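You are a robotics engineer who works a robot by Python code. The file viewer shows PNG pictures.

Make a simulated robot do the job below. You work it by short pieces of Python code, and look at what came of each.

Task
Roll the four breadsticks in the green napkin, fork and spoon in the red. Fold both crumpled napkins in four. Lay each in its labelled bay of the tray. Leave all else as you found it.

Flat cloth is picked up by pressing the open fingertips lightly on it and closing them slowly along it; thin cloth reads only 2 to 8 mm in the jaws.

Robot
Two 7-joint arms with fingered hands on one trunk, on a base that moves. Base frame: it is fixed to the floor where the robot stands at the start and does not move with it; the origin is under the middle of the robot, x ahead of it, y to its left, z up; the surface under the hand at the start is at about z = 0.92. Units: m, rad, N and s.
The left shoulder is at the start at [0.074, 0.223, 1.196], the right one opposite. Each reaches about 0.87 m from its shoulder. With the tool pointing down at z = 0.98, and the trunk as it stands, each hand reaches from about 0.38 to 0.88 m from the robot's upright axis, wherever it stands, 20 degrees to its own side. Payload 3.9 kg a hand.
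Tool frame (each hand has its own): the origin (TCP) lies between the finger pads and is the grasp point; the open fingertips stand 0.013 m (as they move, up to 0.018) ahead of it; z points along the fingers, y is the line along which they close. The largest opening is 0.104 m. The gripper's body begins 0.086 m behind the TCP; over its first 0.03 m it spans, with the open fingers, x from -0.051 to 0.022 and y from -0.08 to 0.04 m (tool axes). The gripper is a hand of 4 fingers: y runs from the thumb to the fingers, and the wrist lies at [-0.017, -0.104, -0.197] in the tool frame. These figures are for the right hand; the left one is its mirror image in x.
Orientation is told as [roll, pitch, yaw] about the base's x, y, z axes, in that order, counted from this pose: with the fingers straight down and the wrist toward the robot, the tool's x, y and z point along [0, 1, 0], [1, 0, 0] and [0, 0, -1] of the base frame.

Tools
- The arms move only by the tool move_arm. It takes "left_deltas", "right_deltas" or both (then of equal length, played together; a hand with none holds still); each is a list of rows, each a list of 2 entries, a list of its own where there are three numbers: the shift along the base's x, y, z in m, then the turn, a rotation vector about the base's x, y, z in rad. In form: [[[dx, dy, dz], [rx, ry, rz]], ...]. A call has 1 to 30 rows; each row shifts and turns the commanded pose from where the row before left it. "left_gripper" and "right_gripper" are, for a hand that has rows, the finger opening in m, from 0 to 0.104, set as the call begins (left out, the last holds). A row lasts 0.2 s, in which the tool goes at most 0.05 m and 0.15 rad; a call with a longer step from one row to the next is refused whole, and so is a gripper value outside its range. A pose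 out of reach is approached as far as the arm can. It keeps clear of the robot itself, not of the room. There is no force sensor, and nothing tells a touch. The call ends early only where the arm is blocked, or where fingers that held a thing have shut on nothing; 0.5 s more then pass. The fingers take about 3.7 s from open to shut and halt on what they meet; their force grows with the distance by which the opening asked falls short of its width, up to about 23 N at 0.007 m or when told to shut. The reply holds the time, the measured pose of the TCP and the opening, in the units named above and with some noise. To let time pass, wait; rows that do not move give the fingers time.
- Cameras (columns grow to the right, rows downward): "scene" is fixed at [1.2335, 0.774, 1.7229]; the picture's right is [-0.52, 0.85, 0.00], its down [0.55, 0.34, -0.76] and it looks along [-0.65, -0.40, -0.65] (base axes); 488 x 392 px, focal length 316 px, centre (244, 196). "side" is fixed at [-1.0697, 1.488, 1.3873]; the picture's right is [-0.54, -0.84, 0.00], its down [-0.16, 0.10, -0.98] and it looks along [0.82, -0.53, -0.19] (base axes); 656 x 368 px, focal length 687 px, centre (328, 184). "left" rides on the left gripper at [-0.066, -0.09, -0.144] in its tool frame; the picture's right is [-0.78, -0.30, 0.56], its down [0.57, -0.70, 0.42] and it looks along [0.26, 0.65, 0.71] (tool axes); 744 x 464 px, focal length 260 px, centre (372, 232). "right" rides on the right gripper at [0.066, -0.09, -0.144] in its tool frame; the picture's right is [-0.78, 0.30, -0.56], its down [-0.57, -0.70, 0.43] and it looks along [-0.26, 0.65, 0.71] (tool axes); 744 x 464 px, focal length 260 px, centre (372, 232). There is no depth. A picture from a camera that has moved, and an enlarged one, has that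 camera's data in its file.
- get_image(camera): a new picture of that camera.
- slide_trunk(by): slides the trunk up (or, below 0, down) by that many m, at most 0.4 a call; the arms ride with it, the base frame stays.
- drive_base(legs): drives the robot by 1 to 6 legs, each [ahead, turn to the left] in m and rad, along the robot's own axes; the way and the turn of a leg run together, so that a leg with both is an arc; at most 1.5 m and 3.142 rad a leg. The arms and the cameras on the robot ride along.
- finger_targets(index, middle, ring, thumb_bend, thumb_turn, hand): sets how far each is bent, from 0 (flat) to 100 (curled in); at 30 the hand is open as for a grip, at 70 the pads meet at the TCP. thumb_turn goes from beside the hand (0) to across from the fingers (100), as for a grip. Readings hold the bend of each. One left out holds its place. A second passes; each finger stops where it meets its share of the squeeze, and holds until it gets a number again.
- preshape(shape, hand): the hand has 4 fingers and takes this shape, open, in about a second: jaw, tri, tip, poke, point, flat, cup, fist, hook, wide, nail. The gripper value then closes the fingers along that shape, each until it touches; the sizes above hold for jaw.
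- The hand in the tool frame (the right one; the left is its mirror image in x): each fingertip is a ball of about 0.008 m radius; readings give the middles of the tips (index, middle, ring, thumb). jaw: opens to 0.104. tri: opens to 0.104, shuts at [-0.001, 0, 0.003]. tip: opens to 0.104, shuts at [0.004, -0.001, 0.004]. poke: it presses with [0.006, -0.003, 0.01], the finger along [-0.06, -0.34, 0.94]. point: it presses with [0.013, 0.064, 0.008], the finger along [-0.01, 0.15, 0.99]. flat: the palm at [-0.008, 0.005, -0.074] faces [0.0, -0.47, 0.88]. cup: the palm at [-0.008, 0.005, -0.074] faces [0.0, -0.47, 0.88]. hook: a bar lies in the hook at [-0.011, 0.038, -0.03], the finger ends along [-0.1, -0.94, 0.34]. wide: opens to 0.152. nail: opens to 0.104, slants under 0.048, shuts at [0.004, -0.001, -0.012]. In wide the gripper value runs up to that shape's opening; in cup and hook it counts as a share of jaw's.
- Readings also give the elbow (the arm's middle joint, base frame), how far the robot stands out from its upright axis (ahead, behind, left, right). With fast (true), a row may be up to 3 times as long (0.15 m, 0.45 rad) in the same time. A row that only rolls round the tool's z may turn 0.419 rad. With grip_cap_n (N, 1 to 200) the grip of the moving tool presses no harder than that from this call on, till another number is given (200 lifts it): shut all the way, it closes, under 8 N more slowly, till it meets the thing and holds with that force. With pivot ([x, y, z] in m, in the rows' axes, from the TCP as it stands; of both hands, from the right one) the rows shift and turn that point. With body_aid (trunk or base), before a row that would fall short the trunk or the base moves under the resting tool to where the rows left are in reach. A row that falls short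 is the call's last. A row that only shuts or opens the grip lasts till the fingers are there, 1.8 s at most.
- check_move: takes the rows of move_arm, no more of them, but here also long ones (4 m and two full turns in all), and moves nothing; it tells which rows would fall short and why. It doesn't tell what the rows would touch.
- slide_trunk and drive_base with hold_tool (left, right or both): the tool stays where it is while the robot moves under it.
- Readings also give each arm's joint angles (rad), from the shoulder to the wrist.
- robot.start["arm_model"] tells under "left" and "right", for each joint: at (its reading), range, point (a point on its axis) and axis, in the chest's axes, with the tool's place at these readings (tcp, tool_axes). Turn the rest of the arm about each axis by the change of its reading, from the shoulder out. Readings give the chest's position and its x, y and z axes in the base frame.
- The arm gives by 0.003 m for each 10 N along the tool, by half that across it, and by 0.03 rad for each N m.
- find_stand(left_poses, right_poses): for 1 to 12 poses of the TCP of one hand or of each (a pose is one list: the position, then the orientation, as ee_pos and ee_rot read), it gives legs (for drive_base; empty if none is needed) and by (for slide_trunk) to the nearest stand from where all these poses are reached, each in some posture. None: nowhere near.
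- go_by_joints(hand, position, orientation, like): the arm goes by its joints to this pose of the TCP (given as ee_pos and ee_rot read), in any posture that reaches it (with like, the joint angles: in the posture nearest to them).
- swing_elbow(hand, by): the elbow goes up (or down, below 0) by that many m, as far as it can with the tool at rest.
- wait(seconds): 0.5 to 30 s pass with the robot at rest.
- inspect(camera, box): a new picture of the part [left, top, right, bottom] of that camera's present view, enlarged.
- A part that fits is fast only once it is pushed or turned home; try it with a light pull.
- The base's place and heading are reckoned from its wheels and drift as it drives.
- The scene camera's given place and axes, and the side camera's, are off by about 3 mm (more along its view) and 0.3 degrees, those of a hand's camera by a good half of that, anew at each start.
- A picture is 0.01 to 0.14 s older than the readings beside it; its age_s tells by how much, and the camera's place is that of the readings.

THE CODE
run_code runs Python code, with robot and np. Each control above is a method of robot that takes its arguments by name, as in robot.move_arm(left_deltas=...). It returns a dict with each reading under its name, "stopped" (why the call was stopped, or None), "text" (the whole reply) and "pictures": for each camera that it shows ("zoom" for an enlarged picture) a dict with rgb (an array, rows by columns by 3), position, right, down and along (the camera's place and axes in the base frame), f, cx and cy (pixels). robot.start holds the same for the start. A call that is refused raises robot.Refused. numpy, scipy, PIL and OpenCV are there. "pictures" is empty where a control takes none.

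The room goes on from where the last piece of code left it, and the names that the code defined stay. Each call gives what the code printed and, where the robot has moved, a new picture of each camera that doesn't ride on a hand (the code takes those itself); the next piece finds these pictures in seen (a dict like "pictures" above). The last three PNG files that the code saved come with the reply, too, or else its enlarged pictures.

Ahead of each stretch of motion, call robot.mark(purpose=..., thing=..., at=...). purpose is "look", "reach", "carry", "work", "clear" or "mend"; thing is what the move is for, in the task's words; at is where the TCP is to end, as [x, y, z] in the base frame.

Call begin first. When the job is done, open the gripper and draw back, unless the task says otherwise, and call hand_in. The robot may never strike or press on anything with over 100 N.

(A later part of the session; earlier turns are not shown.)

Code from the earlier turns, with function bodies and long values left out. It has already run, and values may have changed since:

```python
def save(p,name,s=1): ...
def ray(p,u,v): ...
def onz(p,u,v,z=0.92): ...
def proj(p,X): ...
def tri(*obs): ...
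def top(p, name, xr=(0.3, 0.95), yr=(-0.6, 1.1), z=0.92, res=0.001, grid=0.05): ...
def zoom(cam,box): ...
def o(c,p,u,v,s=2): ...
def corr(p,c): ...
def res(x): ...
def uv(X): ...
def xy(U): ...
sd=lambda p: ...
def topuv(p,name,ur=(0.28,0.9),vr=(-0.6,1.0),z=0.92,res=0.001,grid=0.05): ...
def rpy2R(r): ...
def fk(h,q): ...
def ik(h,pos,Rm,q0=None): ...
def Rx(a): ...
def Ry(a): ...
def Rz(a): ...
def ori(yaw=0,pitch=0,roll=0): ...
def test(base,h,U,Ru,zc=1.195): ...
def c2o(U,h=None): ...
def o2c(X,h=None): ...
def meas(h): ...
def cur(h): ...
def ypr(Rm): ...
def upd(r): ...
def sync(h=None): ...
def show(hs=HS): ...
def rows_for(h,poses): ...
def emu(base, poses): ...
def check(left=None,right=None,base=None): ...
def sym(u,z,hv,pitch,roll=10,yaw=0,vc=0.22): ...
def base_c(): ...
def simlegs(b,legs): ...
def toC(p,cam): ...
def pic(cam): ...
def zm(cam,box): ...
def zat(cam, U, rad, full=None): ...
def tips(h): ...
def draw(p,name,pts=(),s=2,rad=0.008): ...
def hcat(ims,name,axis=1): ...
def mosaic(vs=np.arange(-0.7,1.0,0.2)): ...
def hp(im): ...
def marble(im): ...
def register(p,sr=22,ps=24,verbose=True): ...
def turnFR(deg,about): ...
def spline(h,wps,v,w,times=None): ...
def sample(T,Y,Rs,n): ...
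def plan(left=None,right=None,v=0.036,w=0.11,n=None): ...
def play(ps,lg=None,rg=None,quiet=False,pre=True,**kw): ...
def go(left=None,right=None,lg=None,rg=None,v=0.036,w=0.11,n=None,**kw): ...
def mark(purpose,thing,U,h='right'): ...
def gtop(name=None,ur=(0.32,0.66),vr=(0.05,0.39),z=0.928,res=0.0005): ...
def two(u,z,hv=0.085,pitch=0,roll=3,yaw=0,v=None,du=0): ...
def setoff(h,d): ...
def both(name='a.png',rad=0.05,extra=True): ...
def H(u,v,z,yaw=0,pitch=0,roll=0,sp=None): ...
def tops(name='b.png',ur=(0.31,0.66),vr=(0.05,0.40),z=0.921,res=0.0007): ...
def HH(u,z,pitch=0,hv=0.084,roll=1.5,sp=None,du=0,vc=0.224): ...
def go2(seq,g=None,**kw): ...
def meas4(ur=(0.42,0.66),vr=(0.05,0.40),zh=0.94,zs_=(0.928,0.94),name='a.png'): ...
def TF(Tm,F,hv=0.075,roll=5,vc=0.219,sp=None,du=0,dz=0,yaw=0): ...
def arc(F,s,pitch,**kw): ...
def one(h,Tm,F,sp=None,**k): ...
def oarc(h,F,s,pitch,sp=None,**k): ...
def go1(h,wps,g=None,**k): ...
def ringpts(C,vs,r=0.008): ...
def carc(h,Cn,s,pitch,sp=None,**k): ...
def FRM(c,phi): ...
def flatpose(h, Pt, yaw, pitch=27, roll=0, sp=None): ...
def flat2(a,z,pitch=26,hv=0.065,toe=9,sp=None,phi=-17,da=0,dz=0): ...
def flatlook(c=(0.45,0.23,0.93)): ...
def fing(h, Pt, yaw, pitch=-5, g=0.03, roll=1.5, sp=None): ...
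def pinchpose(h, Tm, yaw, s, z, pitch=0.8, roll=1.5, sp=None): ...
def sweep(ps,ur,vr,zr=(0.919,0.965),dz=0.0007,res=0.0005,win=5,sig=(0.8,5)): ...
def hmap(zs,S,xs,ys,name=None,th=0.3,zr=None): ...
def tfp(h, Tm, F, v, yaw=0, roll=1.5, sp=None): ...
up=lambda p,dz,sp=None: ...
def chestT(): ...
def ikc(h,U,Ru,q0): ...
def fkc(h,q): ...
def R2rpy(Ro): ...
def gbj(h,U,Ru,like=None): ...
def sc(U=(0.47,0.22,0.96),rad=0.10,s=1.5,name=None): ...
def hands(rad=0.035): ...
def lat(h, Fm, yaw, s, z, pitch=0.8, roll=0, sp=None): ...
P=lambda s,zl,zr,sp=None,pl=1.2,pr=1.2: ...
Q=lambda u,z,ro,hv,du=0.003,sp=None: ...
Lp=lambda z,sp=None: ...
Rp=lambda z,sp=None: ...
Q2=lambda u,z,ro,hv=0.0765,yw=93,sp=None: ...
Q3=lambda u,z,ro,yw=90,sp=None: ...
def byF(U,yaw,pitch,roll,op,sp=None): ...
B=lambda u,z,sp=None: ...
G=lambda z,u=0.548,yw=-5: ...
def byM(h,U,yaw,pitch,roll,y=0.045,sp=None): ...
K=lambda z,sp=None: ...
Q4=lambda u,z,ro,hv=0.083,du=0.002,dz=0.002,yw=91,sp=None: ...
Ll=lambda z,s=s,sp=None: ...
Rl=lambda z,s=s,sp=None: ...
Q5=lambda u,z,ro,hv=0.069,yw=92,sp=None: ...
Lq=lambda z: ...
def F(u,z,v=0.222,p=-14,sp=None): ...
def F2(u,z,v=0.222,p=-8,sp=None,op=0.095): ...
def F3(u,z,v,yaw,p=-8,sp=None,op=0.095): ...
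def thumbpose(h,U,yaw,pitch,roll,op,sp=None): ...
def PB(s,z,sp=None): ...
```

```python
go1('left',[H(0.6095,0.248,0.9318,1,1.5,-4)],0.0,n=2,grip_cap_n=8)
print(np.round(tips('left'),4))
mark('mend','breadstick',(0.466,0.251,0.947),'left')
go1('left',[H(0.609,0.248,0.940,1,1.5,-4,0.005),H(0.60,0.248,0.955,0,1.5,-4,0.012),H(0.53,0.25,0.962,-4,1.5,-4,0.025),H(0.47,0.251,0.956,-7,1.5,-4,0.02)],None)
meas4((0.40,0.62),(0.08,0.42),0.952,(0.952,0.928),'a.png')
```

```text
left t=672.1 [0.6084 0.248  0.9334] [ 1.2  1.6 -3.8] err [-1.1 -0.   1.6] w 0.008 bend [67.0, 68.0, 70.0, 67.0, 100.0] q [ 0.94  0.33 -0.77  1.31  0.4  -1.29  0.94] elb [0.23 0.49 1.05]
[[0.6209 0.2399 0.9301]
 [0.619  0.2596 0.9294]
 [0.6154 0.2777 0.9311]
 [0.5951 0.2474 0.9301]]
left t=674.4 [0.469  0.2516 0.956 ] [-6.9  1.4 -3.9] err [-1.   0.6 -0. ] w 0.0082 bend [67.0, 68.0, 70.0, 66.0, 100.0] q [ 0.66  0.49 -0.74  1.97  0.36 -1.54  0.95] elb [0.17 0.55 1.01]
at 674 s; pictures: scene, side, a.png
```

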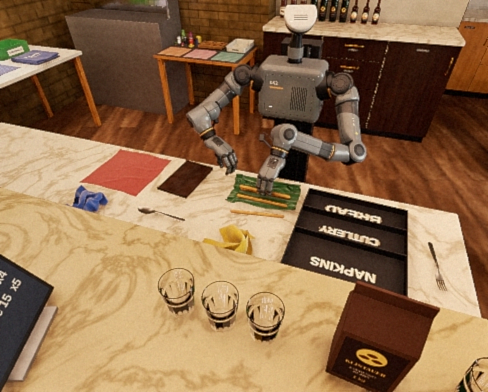

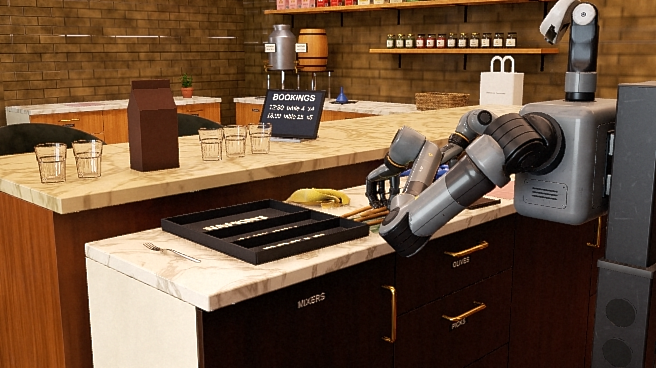

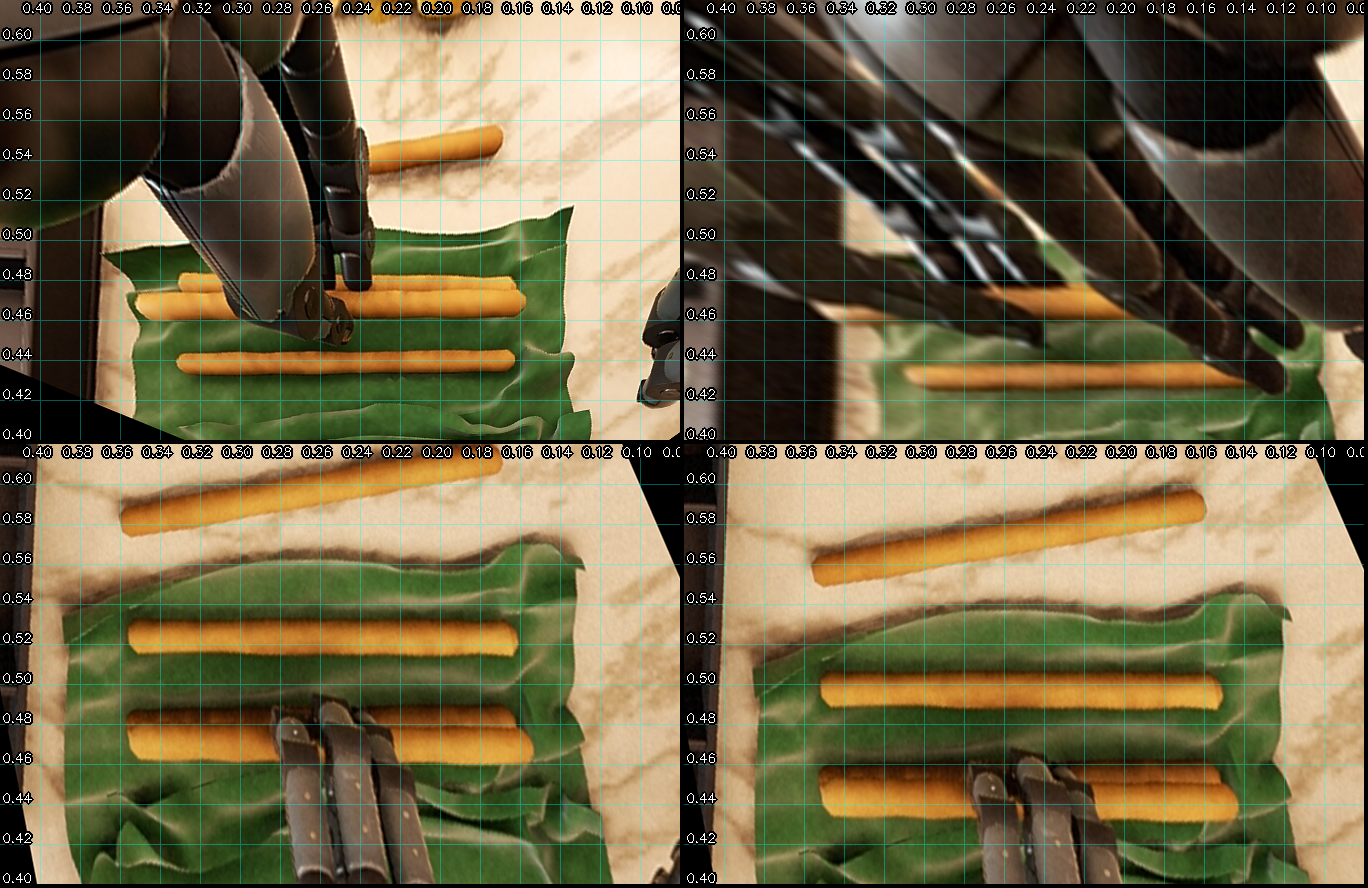

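```python
go1('left',[H(0.4665,0.2495,0.9445,-6.5,-3,-4,0.008)],None)
go(left=[H(0.4665,0.2495,0.945,-6.5,-3,-4)],lg=0.022,n=3)
mark('mend','breadstick',(0.574,0.256,0.933),'left')
go1('left',[H(0.468,0.2495,0.958,-6,-2,-4),H(0.53,0.253,0.968,0,0,-4),H(0.5745,0.256,0.955,4,1.5,-4)],None)
meas4((0.40,0.62),(0.08,0.42),0.927,(0.927,0.922),'a.png')
```

```text
left t=675.3 [0.4661 0.2499 0.9448] [-6.6 -3.  -4.1] err [-0.4  0.4  0.3] w 0.0049 bend [67.0, 69.0, 70.0, 69.0, 100.0] q [ 0.68  0.47 -0.74  1.92  0.42 -1.57  0.94] elb [0.17 0.54 1.01]
left t=676.8 [0.4658 0.2501 0.9448] [-6.6 -3.  -4.1] err [-0.7  0.6 -0.2] w 0.0224 bend [62.0, 62.0, 62.0, 61.0, 100.0] q [ 0.68  0.47 -0.74  1.93  0.42 -1.57  0.94] elb [0.17 0.54 1.01]
left t=678.1 [0.574  0.2563 0.9556] [ 3.8  1.5 -4.2] err [-0.5  0.3  0.6] w 0.0226 bend [62.0, 62.0, 62.0, 61.0, 100.0] q [ 0.88  0.38 -0.74  1.52  0.37 -1.43  1.01] elb [0.22 0.51 1.04]
at 678 s; pictures: scene, side, a.png
```

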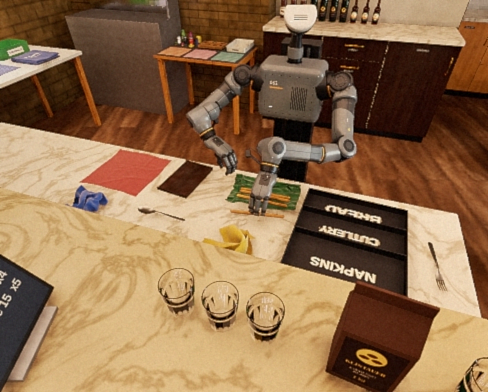

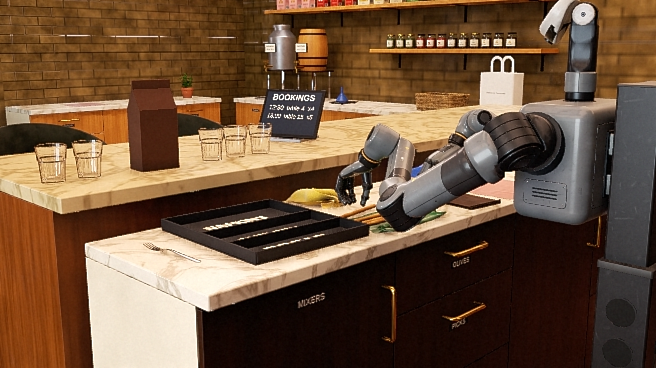

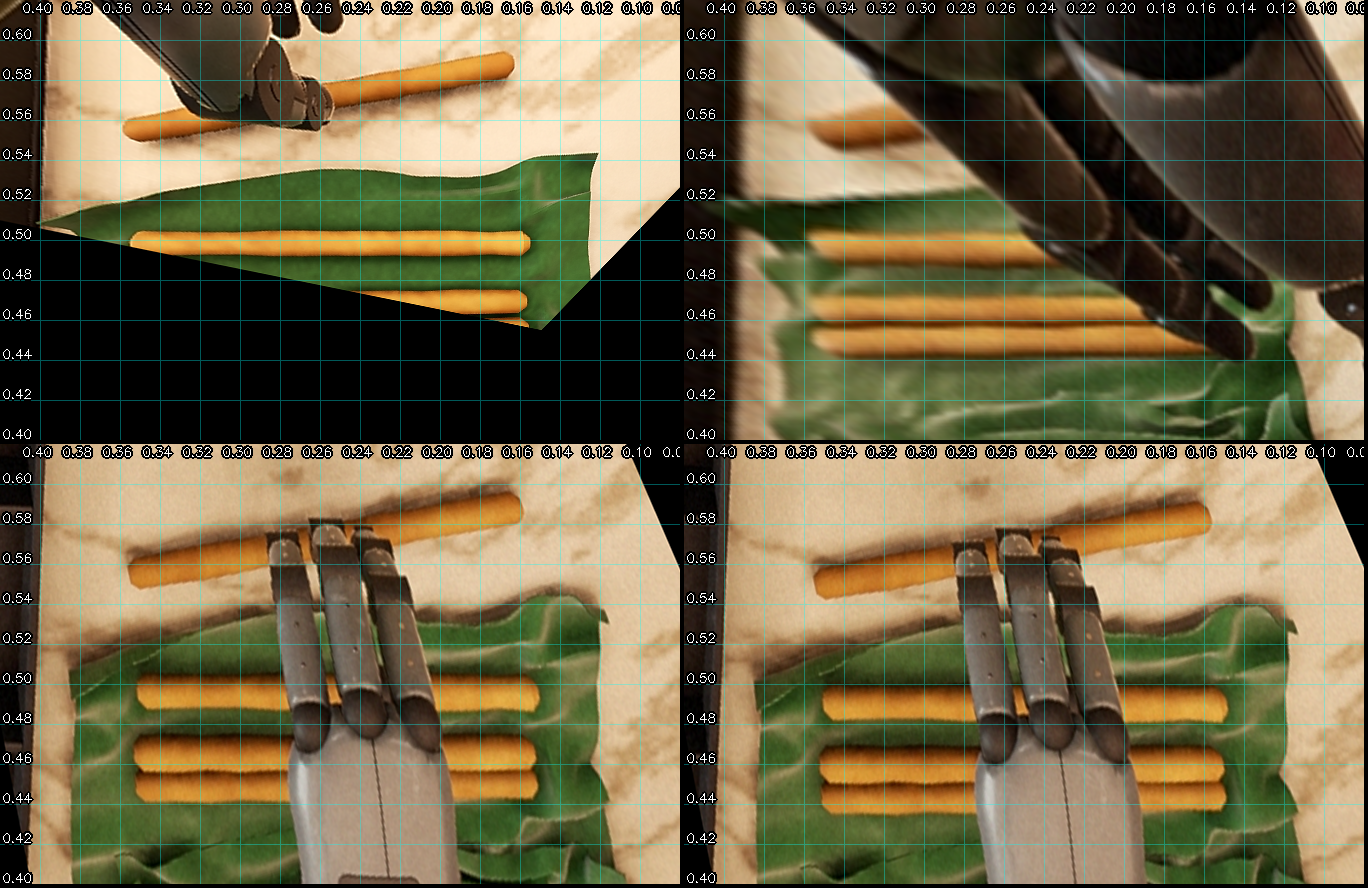

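```python
go1('left',[H(0.5735,0.258,0.940,4,1.5,-4,0.012),H(0.5735,0.258,0.9325,4,1.5,-4,0.005)],None)
go1('left',[H(0.5735,0.258,0.9314,4,1.5,-4)],0.0,n=2,grip_cap_n=8)
mark('mend','breadstick',(0.482,0.251,0.945),'left')
go1('left',[H(0.573,0.258,0.940,4,1.5,-4,0.005),H(0.565,0.257,0.954,2,1.5,-4,0.012),H(0.525,0.254,0.96,-3,1.5,-4,0.025),H(0.486,0.251,0.955,-7,1.5,-4,0.02)],None)
meas4((0.40,0.56),(0.08,0.42),0.951,(0.951,0.928),'a.png')
```

```text
left t=679.0 [0.5734 0.2588 0.9327] [ 4.   1.6 -4.2] err [-0.1  0.8  0.2] w 0.0226 bend [62.0, 62.0, 62.0, 61.0, 100.0] q [ 0.84  0.38 -0.76  1.51  0.34 -1.39  1.02] elb [0.21 0.51 1.03]
left t=680.4 [0.5732 0.2588 0.9329] [ 3.8  1.7 -4.2] err [-0.3  0.8  1.5] w 0.0078 bend [68.0, 68.0, 70.0, 65.0, 100.0] q [ 0.84  0.38 -0.76  1.51  0.34 -1.38  1.02] elb [0.21 0.51 1.03]
left t=682.3 [0.485  0.2522 0.9549] [-7.   1.5 -3.9] err [-1.   1.2 -0.1] w 0.0074 bend [68.0, 69.0, 70.0, 65.0, 100.0] q [ 0.7   0.49 -0.74  1.91  0.39 -1.5   0.94] elb [0.18 0.55 1.01]
at 682 s; pictures: scene, side, a.png
```

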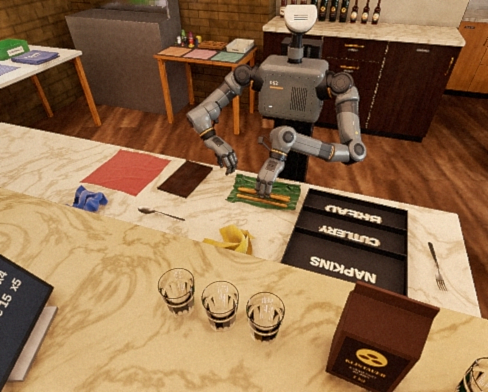

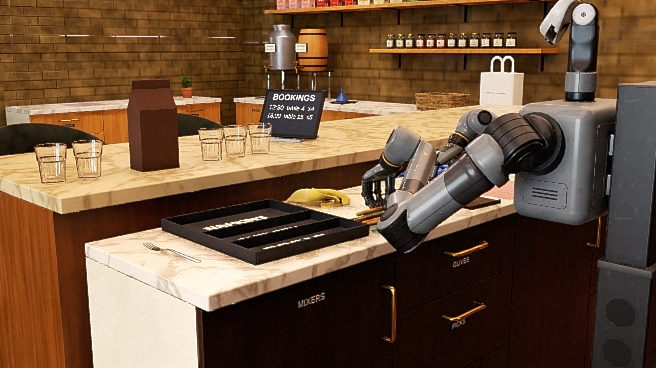

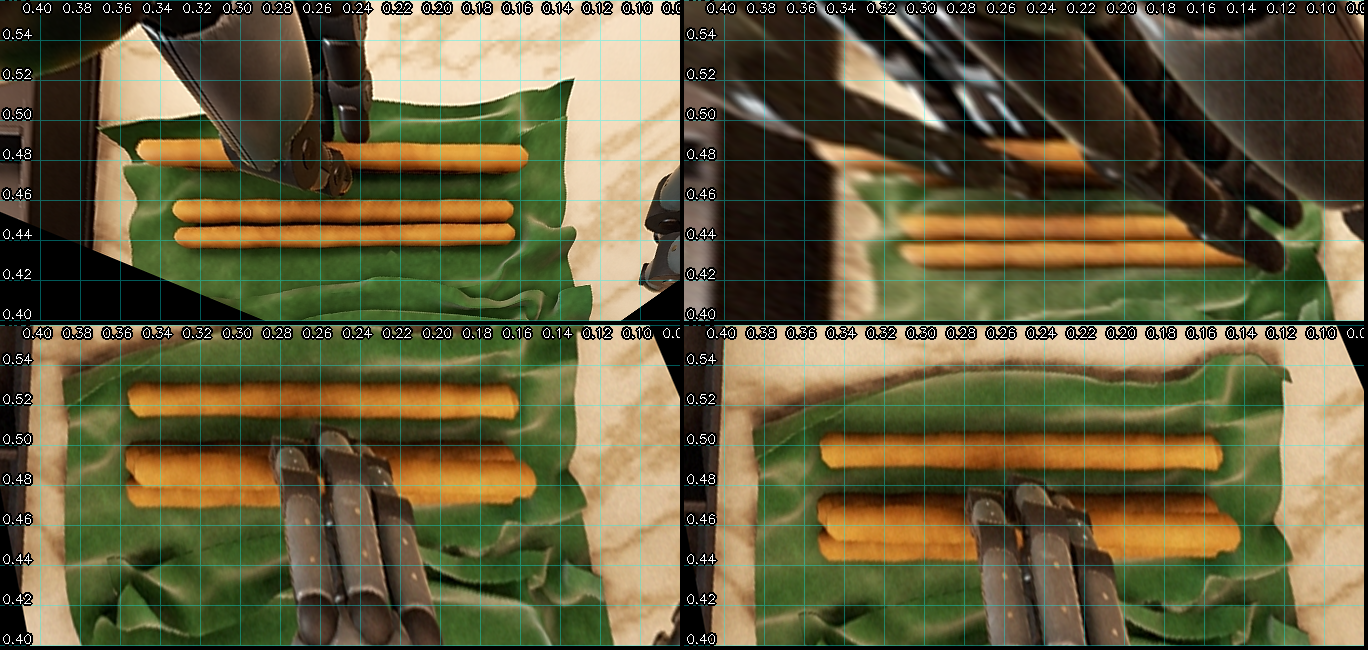

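```python
go1('left',[H(0.4838,0.2505,0.946,-5.7,1,-4,0.008)],None)
go(left=[H(0.4838,0.2505,0.9475,-5.7,0,-4)],lg=0.03,n=3,grip_cap_n=20)
mark('work','breadsticks',(0.473,0.24,0.94),'left')
def F4(u,z,p=-18,sp=None): return byF((u,0.241,z),0,p,-4,0.03,sp)
go1('left',[F4(0.512,0.955,-10),F4(0.52,0.945,-17,0.012),F4(0.518,0.9325,-18,0.008),F4(0.4945,0.9322,-18,0.005)],None)
print(np.round(tips('left'),4))
meas4((0.36,0.56),(0.08,0.42),0.928,(0.928,0.922),'a.png')
```

```text
left t=683.0 [0.4835 0.2513 0.9463] [-5.5  0.9 -4.1] err [-0.3  0.8  0.3] w 0.0074 bend [67.0, 69.0, 71.0, 65.0, 100.0] q [ 0.68  0.48 -0.76  1.9   0.37 -1.51  0.96] elb [0.17 0.55 1.01]
left t=684.1 [0.4833 0.2512 0.9473] [-5.5  0.2 -3.8] err [-0.5  0.7 -0.2] w 0.0276 bend [59.0, 59.0, 62.0, 60.0, 100.0] q [ 0.69  0.48 -0.75  1.9   0.38 -1.52  0.96] elb [0.18 0.54 1.01]
left t=686.6 [0.4733 0.2417 0.9424] [  0.1 -17.8  -3.8] err [-0.5  0.5 -0.4] w 0.03 bend [58.0, 59.0, 59.0, 59.0, 100.0] q [ 0.82  0.35 -0.68  1.69  0.6  -1.76  0.99] elb [0.2  0.5  1.03]
[[0.4944 0.2323 0.9324]
 [0.4946 0.2526 0.9306]
 [0.4942 0.2717 0.9338]
 [0.4497 0.2413 0.9463]]
at 687 s; pictures: scene, side, a.png
```

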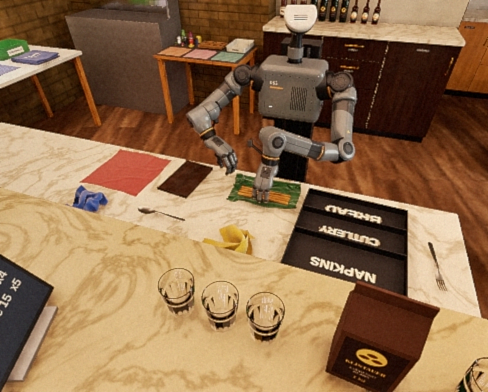

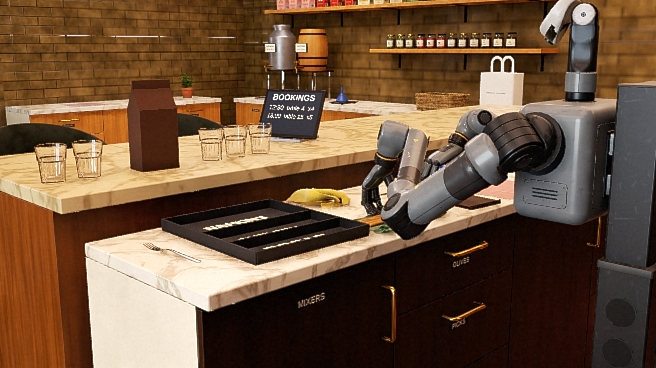

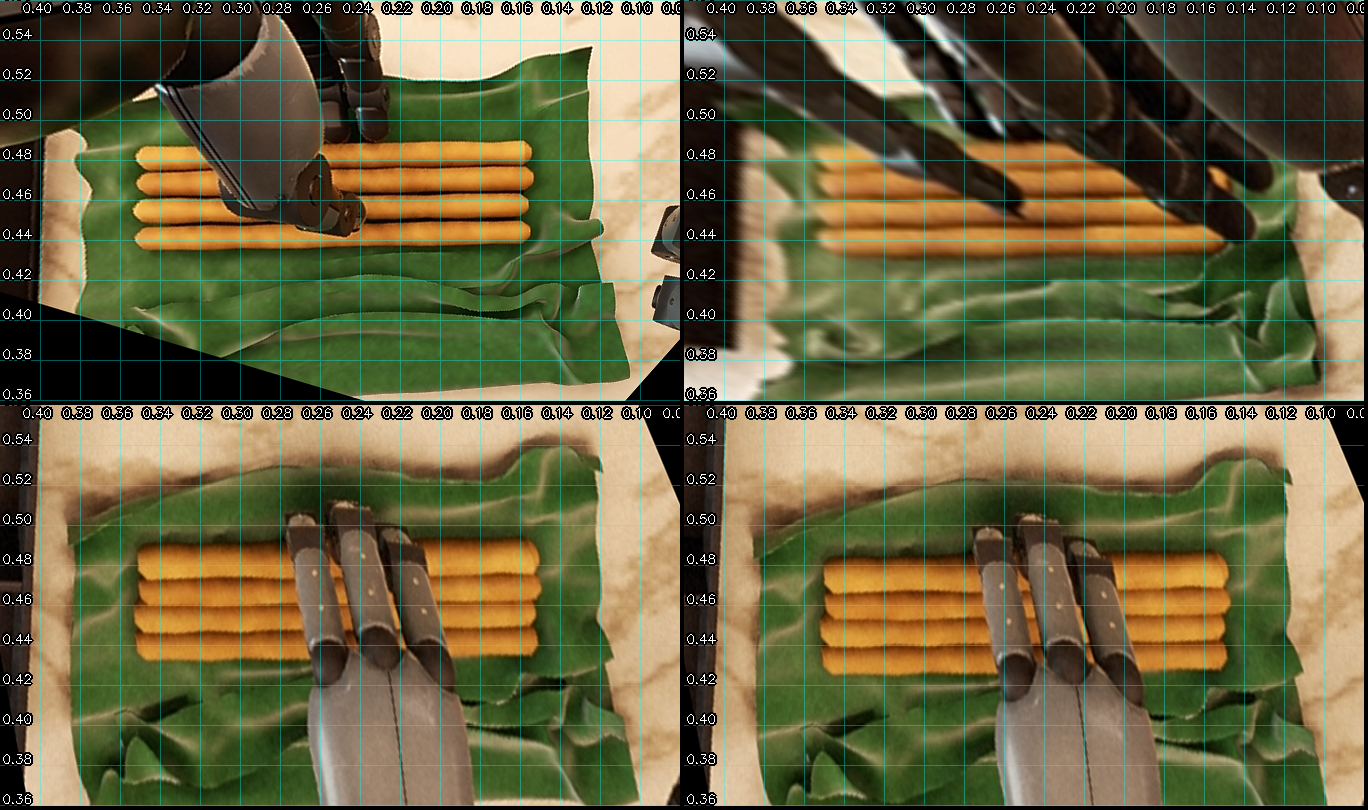

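```python
mark('work','green napkin',(0.56,0.245,0.937),'left')
def F5(u,z,v=0.246,p=-18,sp=None): return byF((u,v,z),0,p,-4,0.03,sp)
go1('left',[F5(0.503,0.9345,sp=0.006),F5(0.509,0.9275,sp=0.005)],None)
print(np.round(tips('left'),4))
go1('left',[F5(0.545,0.9278,sp=0.012),F5(0.582,0.9285,sp=0.012)],None)
print(np.round(tips('left'),4))
meas4((0.36,0.64),(0.08,0.42),0.926,(0.928,0.922),'a.png')
hcat([draw(zat('right',(0.47,0.2,0.925),0.06),None,[],1.2),sc((0.50,0.24,0.93),0.12,1.5)],'b.png');
```

```text
left t=687.9 [0.4877 0.2468 0.9386] [  0.1 -17.8  -3.8] err [-0.5  0.5  0.5] w 0.03 bend [58.0, 59.0, 59.0, 59.0, 100.0] q [ 0.83  0.35 -0.68  1.63  0.61 -1.73  0.96] elb [0.21 0.5  1.03]
[[0.5088 0.2373 0.9286]
 [0.5067 0.2575 0.9277]
 [0.5087 0.2768 0.93  ]
 [0.4641 0.2463 0.9425]]
left t=689.8 [0.5605 0.2469 0.9397] [  0.2 -17.7  -4. ] err [-0.7  0.6  0.6] w 0.0296 bend [59.0, 60.0, 59.0, 58.0, 100.0] q [ 1.02  0.29 -0.67  1.25  0.66 -1.58  0.83] elb [0.24 0.47 1.07]
[[0.5801 0.2379 0.9303]
 [0.5788 0.2581 0.9286]
 [0.5814 0.2769 0.931 ]
 [0.5369 0.2463 0.9436]]
at 690 s; pictures: scene, side, a.png, b.png
```

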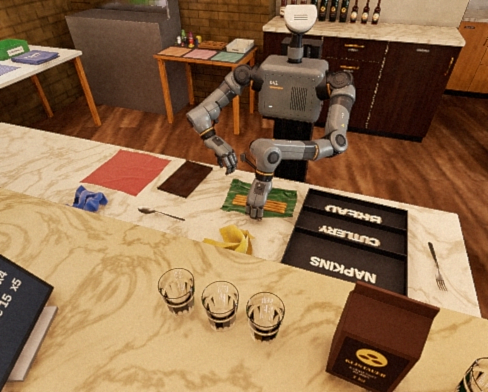

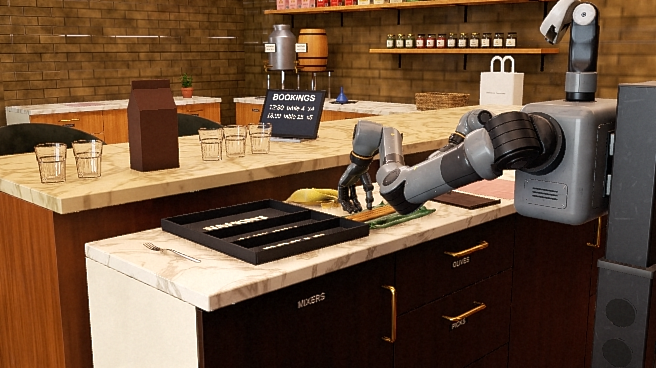

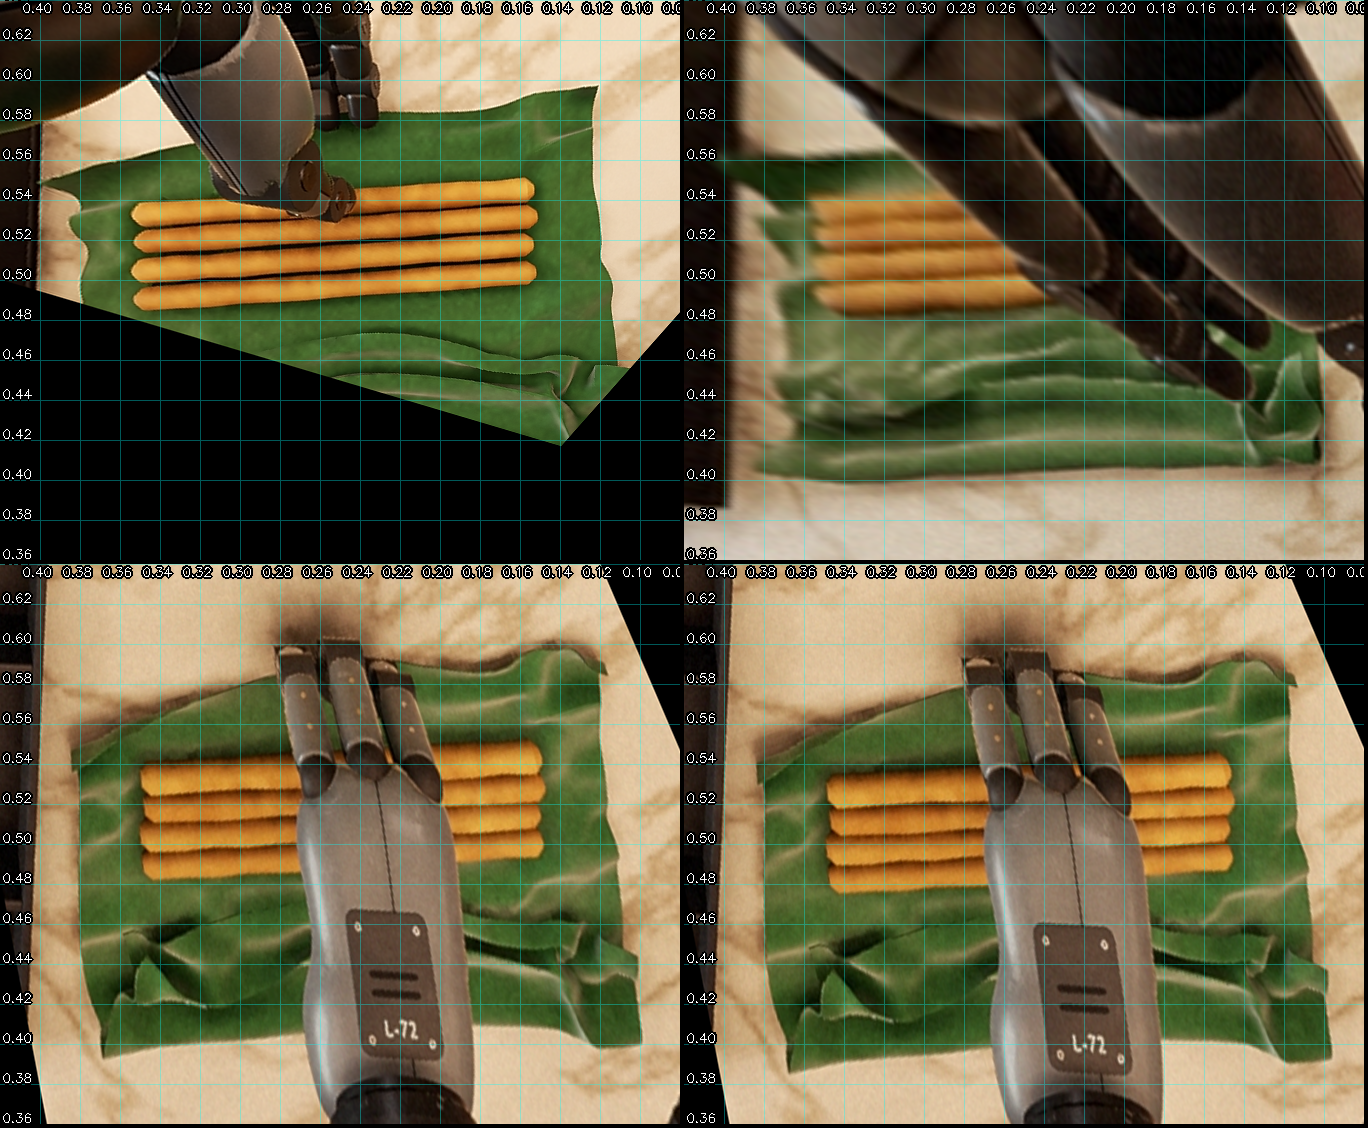

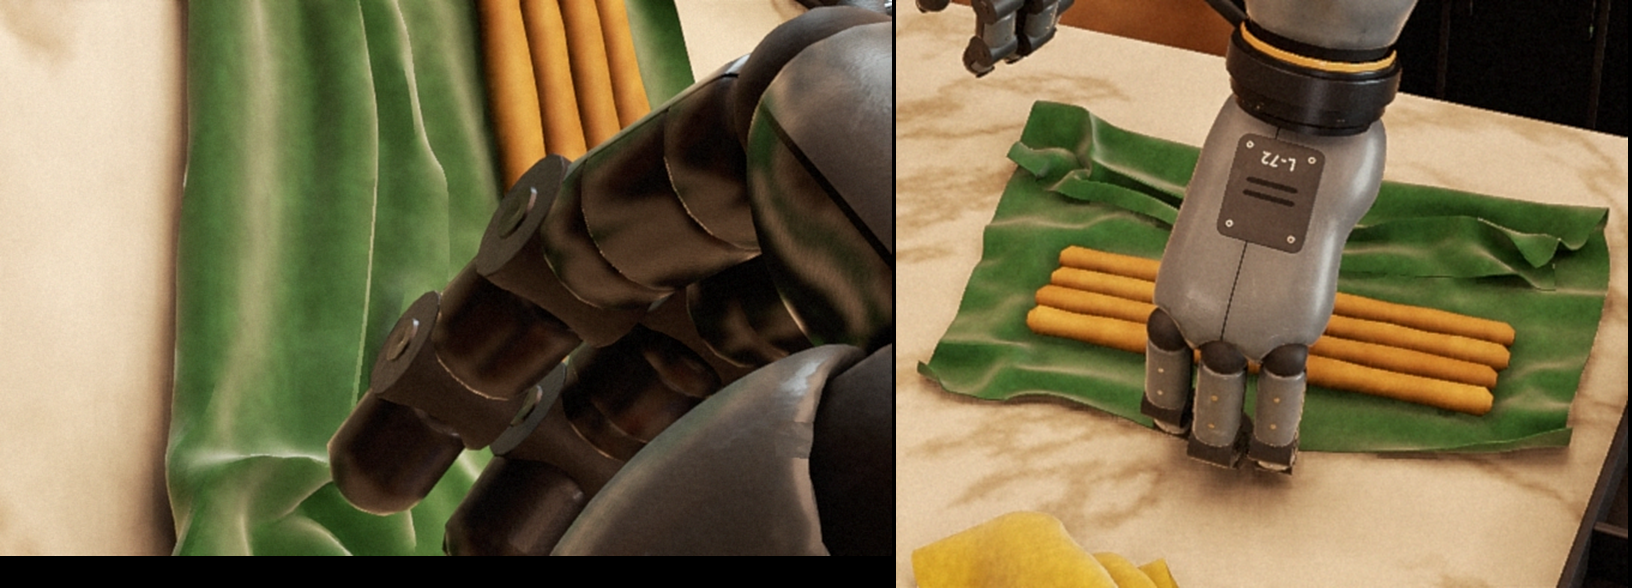

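```python
mark('work','green napkin',(0.32,0.32,0.942),'left')
def BL(u,z,sp=None,v=0.315): return byF((u,v,z),-10,-18,-4,0.03,sp)
def BR(u,z,sp=None,v=0.172): return byF((u,v,z),10,-18,4,0.03,sp)
seq=[(F5(0.582,0.95,sp=0.015),H(0.41,0.085,0.985,55,0,0)),(BL(0.53,0.972,v=0.29),H(0.42,0.11,0.98,30,-8,2)),(BL(0.471,0.955),BR(0.478,0.955)),(BL(0.469,0.9325,0.012),BR(0.477,0.9335,0.012))]
go2(seq,0.03)
print(np.round(tips('left'),4));print(np.round(tips('right'),4))
hcat([hands(0.05),sc((0.46,0.24,0.93),0.12,1.5)],'b.png',0);
```

```text
left t=692.9 [0.4468 0.3194 0.9454] [-10.  -17.5  -3.9] err [-1.9  0.6  2.3] w 0.031 bend [59.0, 60.0, 59.0, 58.0, 100.0] q [ 0.66  0.54 -0.56  1.9   0.71 -1.75  0.75] elb [0.17 0.57 1.02]
right t=692.9 [0.4558 0.1676 0.9462] [ 10.  -17.7   3.8] err [-0.8 -0.5  2.1] w 0.0293 bend [59.0, 60.0, 59.0, 59.0, 100.0] q [ 0.76  0.51 -0.65  1.84  0.73 -1.73  0.83] elb [ 0.19 -0.09  1.03]
[[0.4658 0.3068 0.9346]
 [0.4677 0.3269 0.9357]
 [0.4727 0.3453 0.9368]
 [0.4234 0.3231 0.9492]]
[[0.4739 0.1801 0.9368]
 [0.4768 0.1602 0.9363]
 [0.4826 0.1411 0.9372]
 [0.4334 0.1637 0.9512]]
at 693 s; pictures: scene, side, b.png
```

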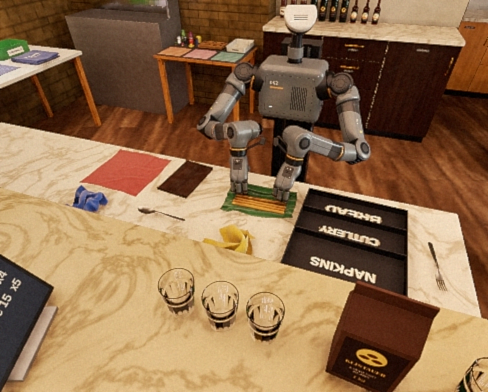

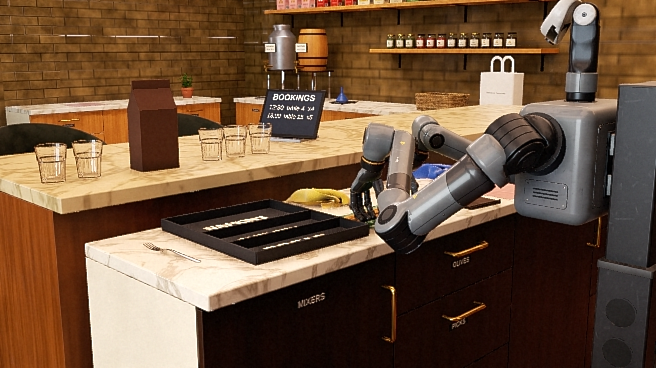

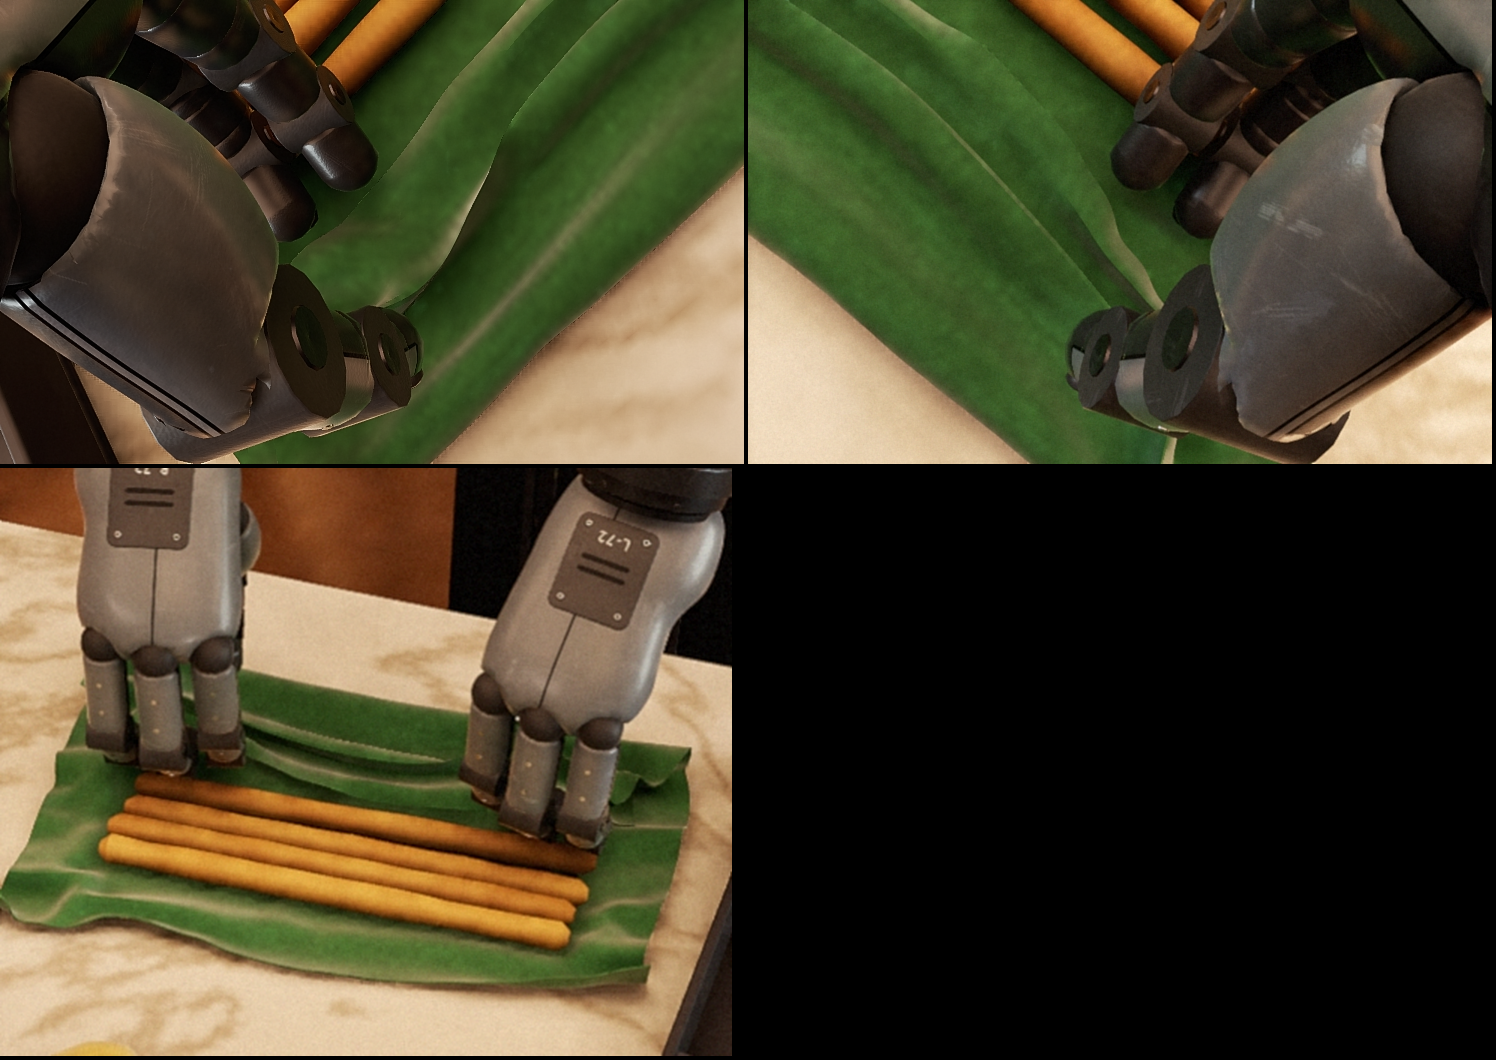

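```python
seq=[(BL(0.467,0.937,0.004),BR(0.4755,0.938,0.004)),(BL(0.457,0.9355,0.005),BR(0.467,0.937,0.005)),(BL(0.447,0.9325,0.006),BR(0.457,0.934,0.006)),(BL(0.42,0.9325,0.012),BR(0.425,0.934,0.012))]
go2(seq)
print(np.round(tips('left'),4));print(np.round(tips('right'),4))
hcat([hands(0.05),sc((0.46,0.24,0.93),0.12,1.5)],'b.png',0);
```

```text
left t=696.3 [0.3991 0.32   0.9449] [-10.1 -17.4  -3.8] err [-0.5  1.1  1.8] w 0.031 bend [59.0, 58.0, 58.0, 58.0, 100.0] q [ 0.56  0.56 -0.56  2.1   0.69 -1.82  0.82] elb [0.15 0.58 1.  ]
right t=696.3 [0.4043 0.1679 0.9439] [ 10.  -17.9   3.8] err [-0.4 -0.2 -0.7] w 0.0296 bend [59.0, 58.0, 59.0, 59.0, 100.0] q [ 0.65  0.54 -0.65  2.04  0.7  -1.8   0.91] elb [ 0.17 -0.1   1.01]
[[0.4181 0.3073 0.9341]
 [0.4215 0.3261 0.9336]
 [0.426  0.3474 0.935 ]
 [0.3758 0.3237 0.9487]]
[[0.4223 0.1804 0.9344]
 [0.4258 0.1614 0.9328]
 [0.431  0.1415 0.9349]
 [0.3818 0.164  0.9489]]
at 697 s; pictures: scene, side, b.png
```

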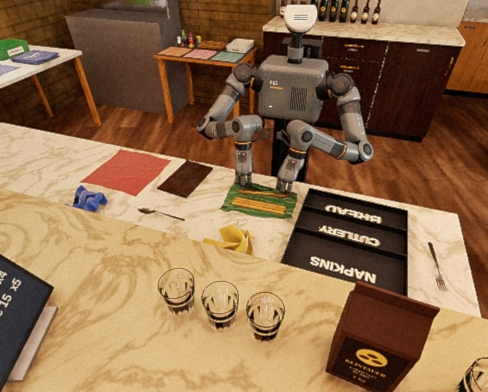

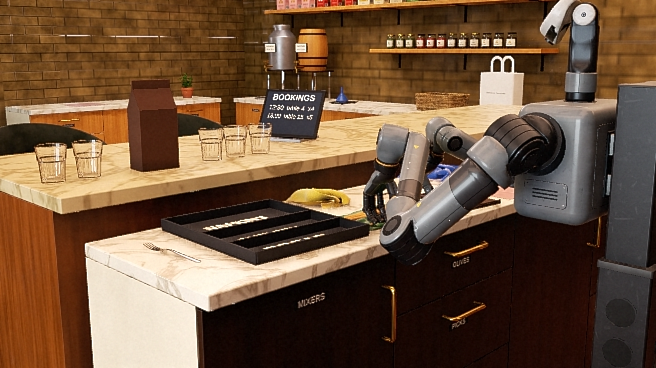

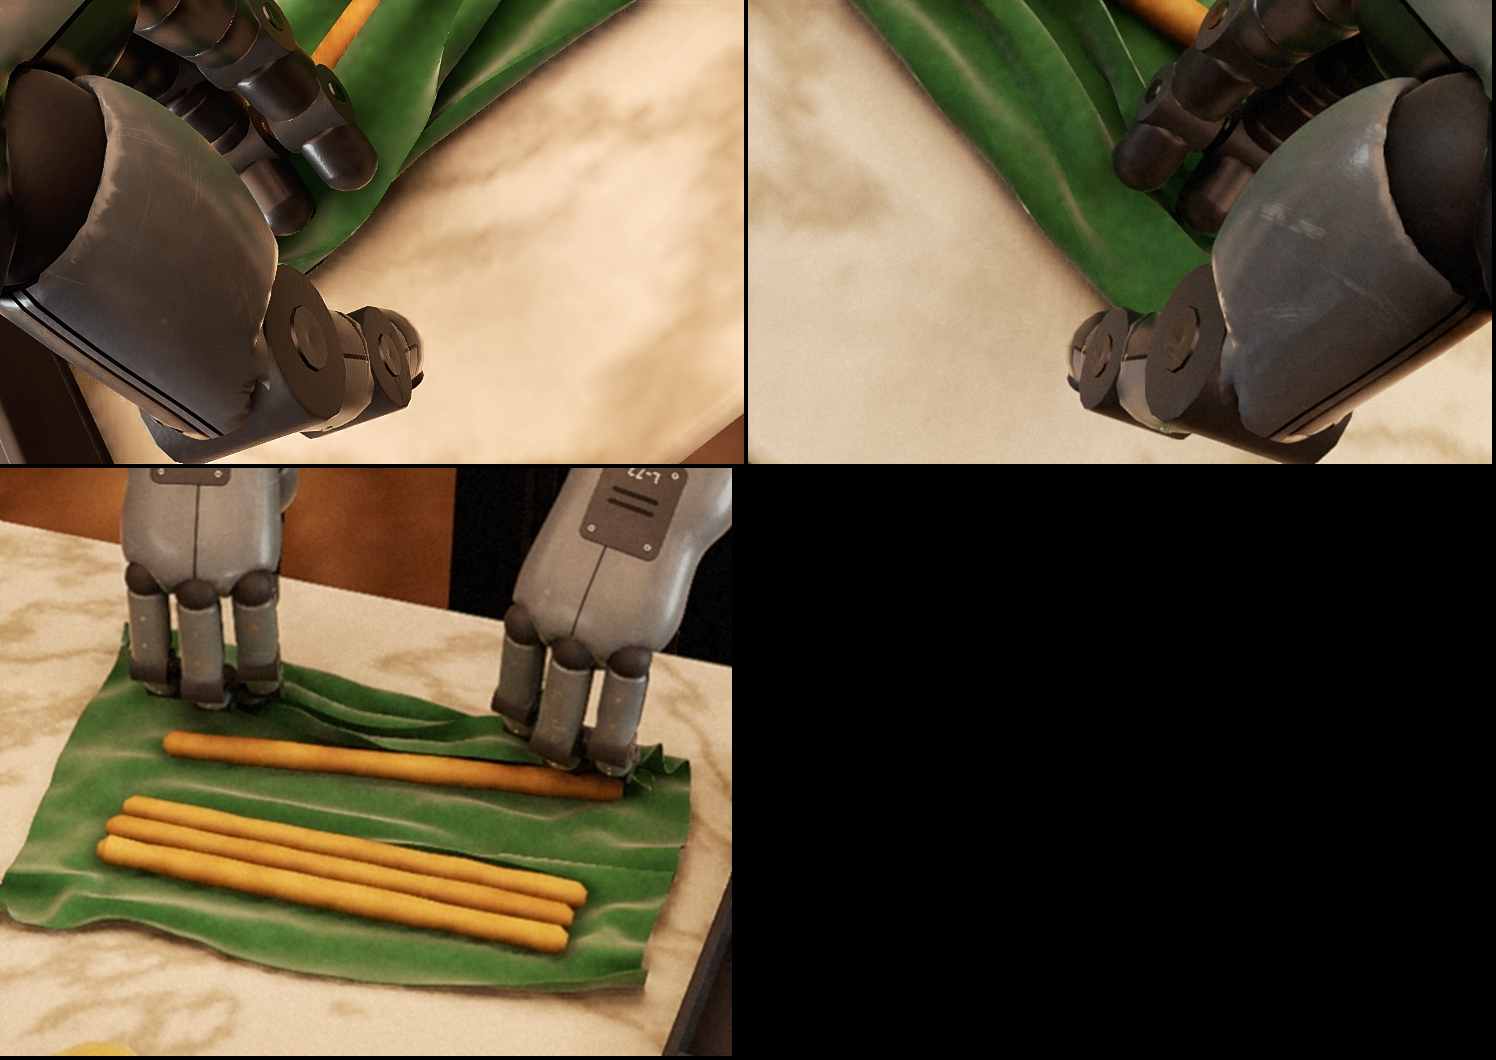

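```python
seq=[(BL(0.42,0.942,0.006),BR(0.423,0.934,0.006)),(BL(0.408,0.942,0.008),BR(0.416,0.934,0.008)),(BL(0.398,0.9335,0.008),BR(0.405,0.934,0.008)),(BL(0.36,0.932,0.012),BR(0.363,0.9335,0.012))]
go2(seq)
print(np.round(tips('left'),4));print(np.round(tips('right'),4))
hcat([hands(0.06),sc((0.45,0.24,0.93),0.13,1.5)],'b.png',0);
```

```text
left t=699.4 [0.3392 0.3198 0.9432] [-10.  -17.9  -3.8] err [-0.4  1.   0.6] w 0.0308 bend [59.0, 58.0, 59.0, 58.0, 100.0] q [ 0.49  0.72 -0.63  2.32  0.75 -1.8   0.98] elb [0.12 0.62 1.01]
right t=699.4 [0.3425 0.1677 0.9436] [ 10.1 -17.9   3.9] err [-0.1 -0.5 -0.5] w 0.0296 bend [59.0, 58.0, 59.0, 59.0, 100.0] q [ 0.6   0.68 -0.74  2.28  0.75 -1.8   1.08] elb [ 0.15 -0.14  1.02]
[[0.3582 0.3072 0.9323]
 [0.3615 0.326  0.9318]
 [0.3658 0.3459 0.9332]
 [0.3159 0.3235 0.9472]]
[[0.3605 0.1802 0.9341]
 [0.364  0.1611 0.9325]
 [0.3692 0.1412 0.9345]
 [0.3201 0.1637 0.9486]]
at 699 s; pictures: scene, side, b.png
```

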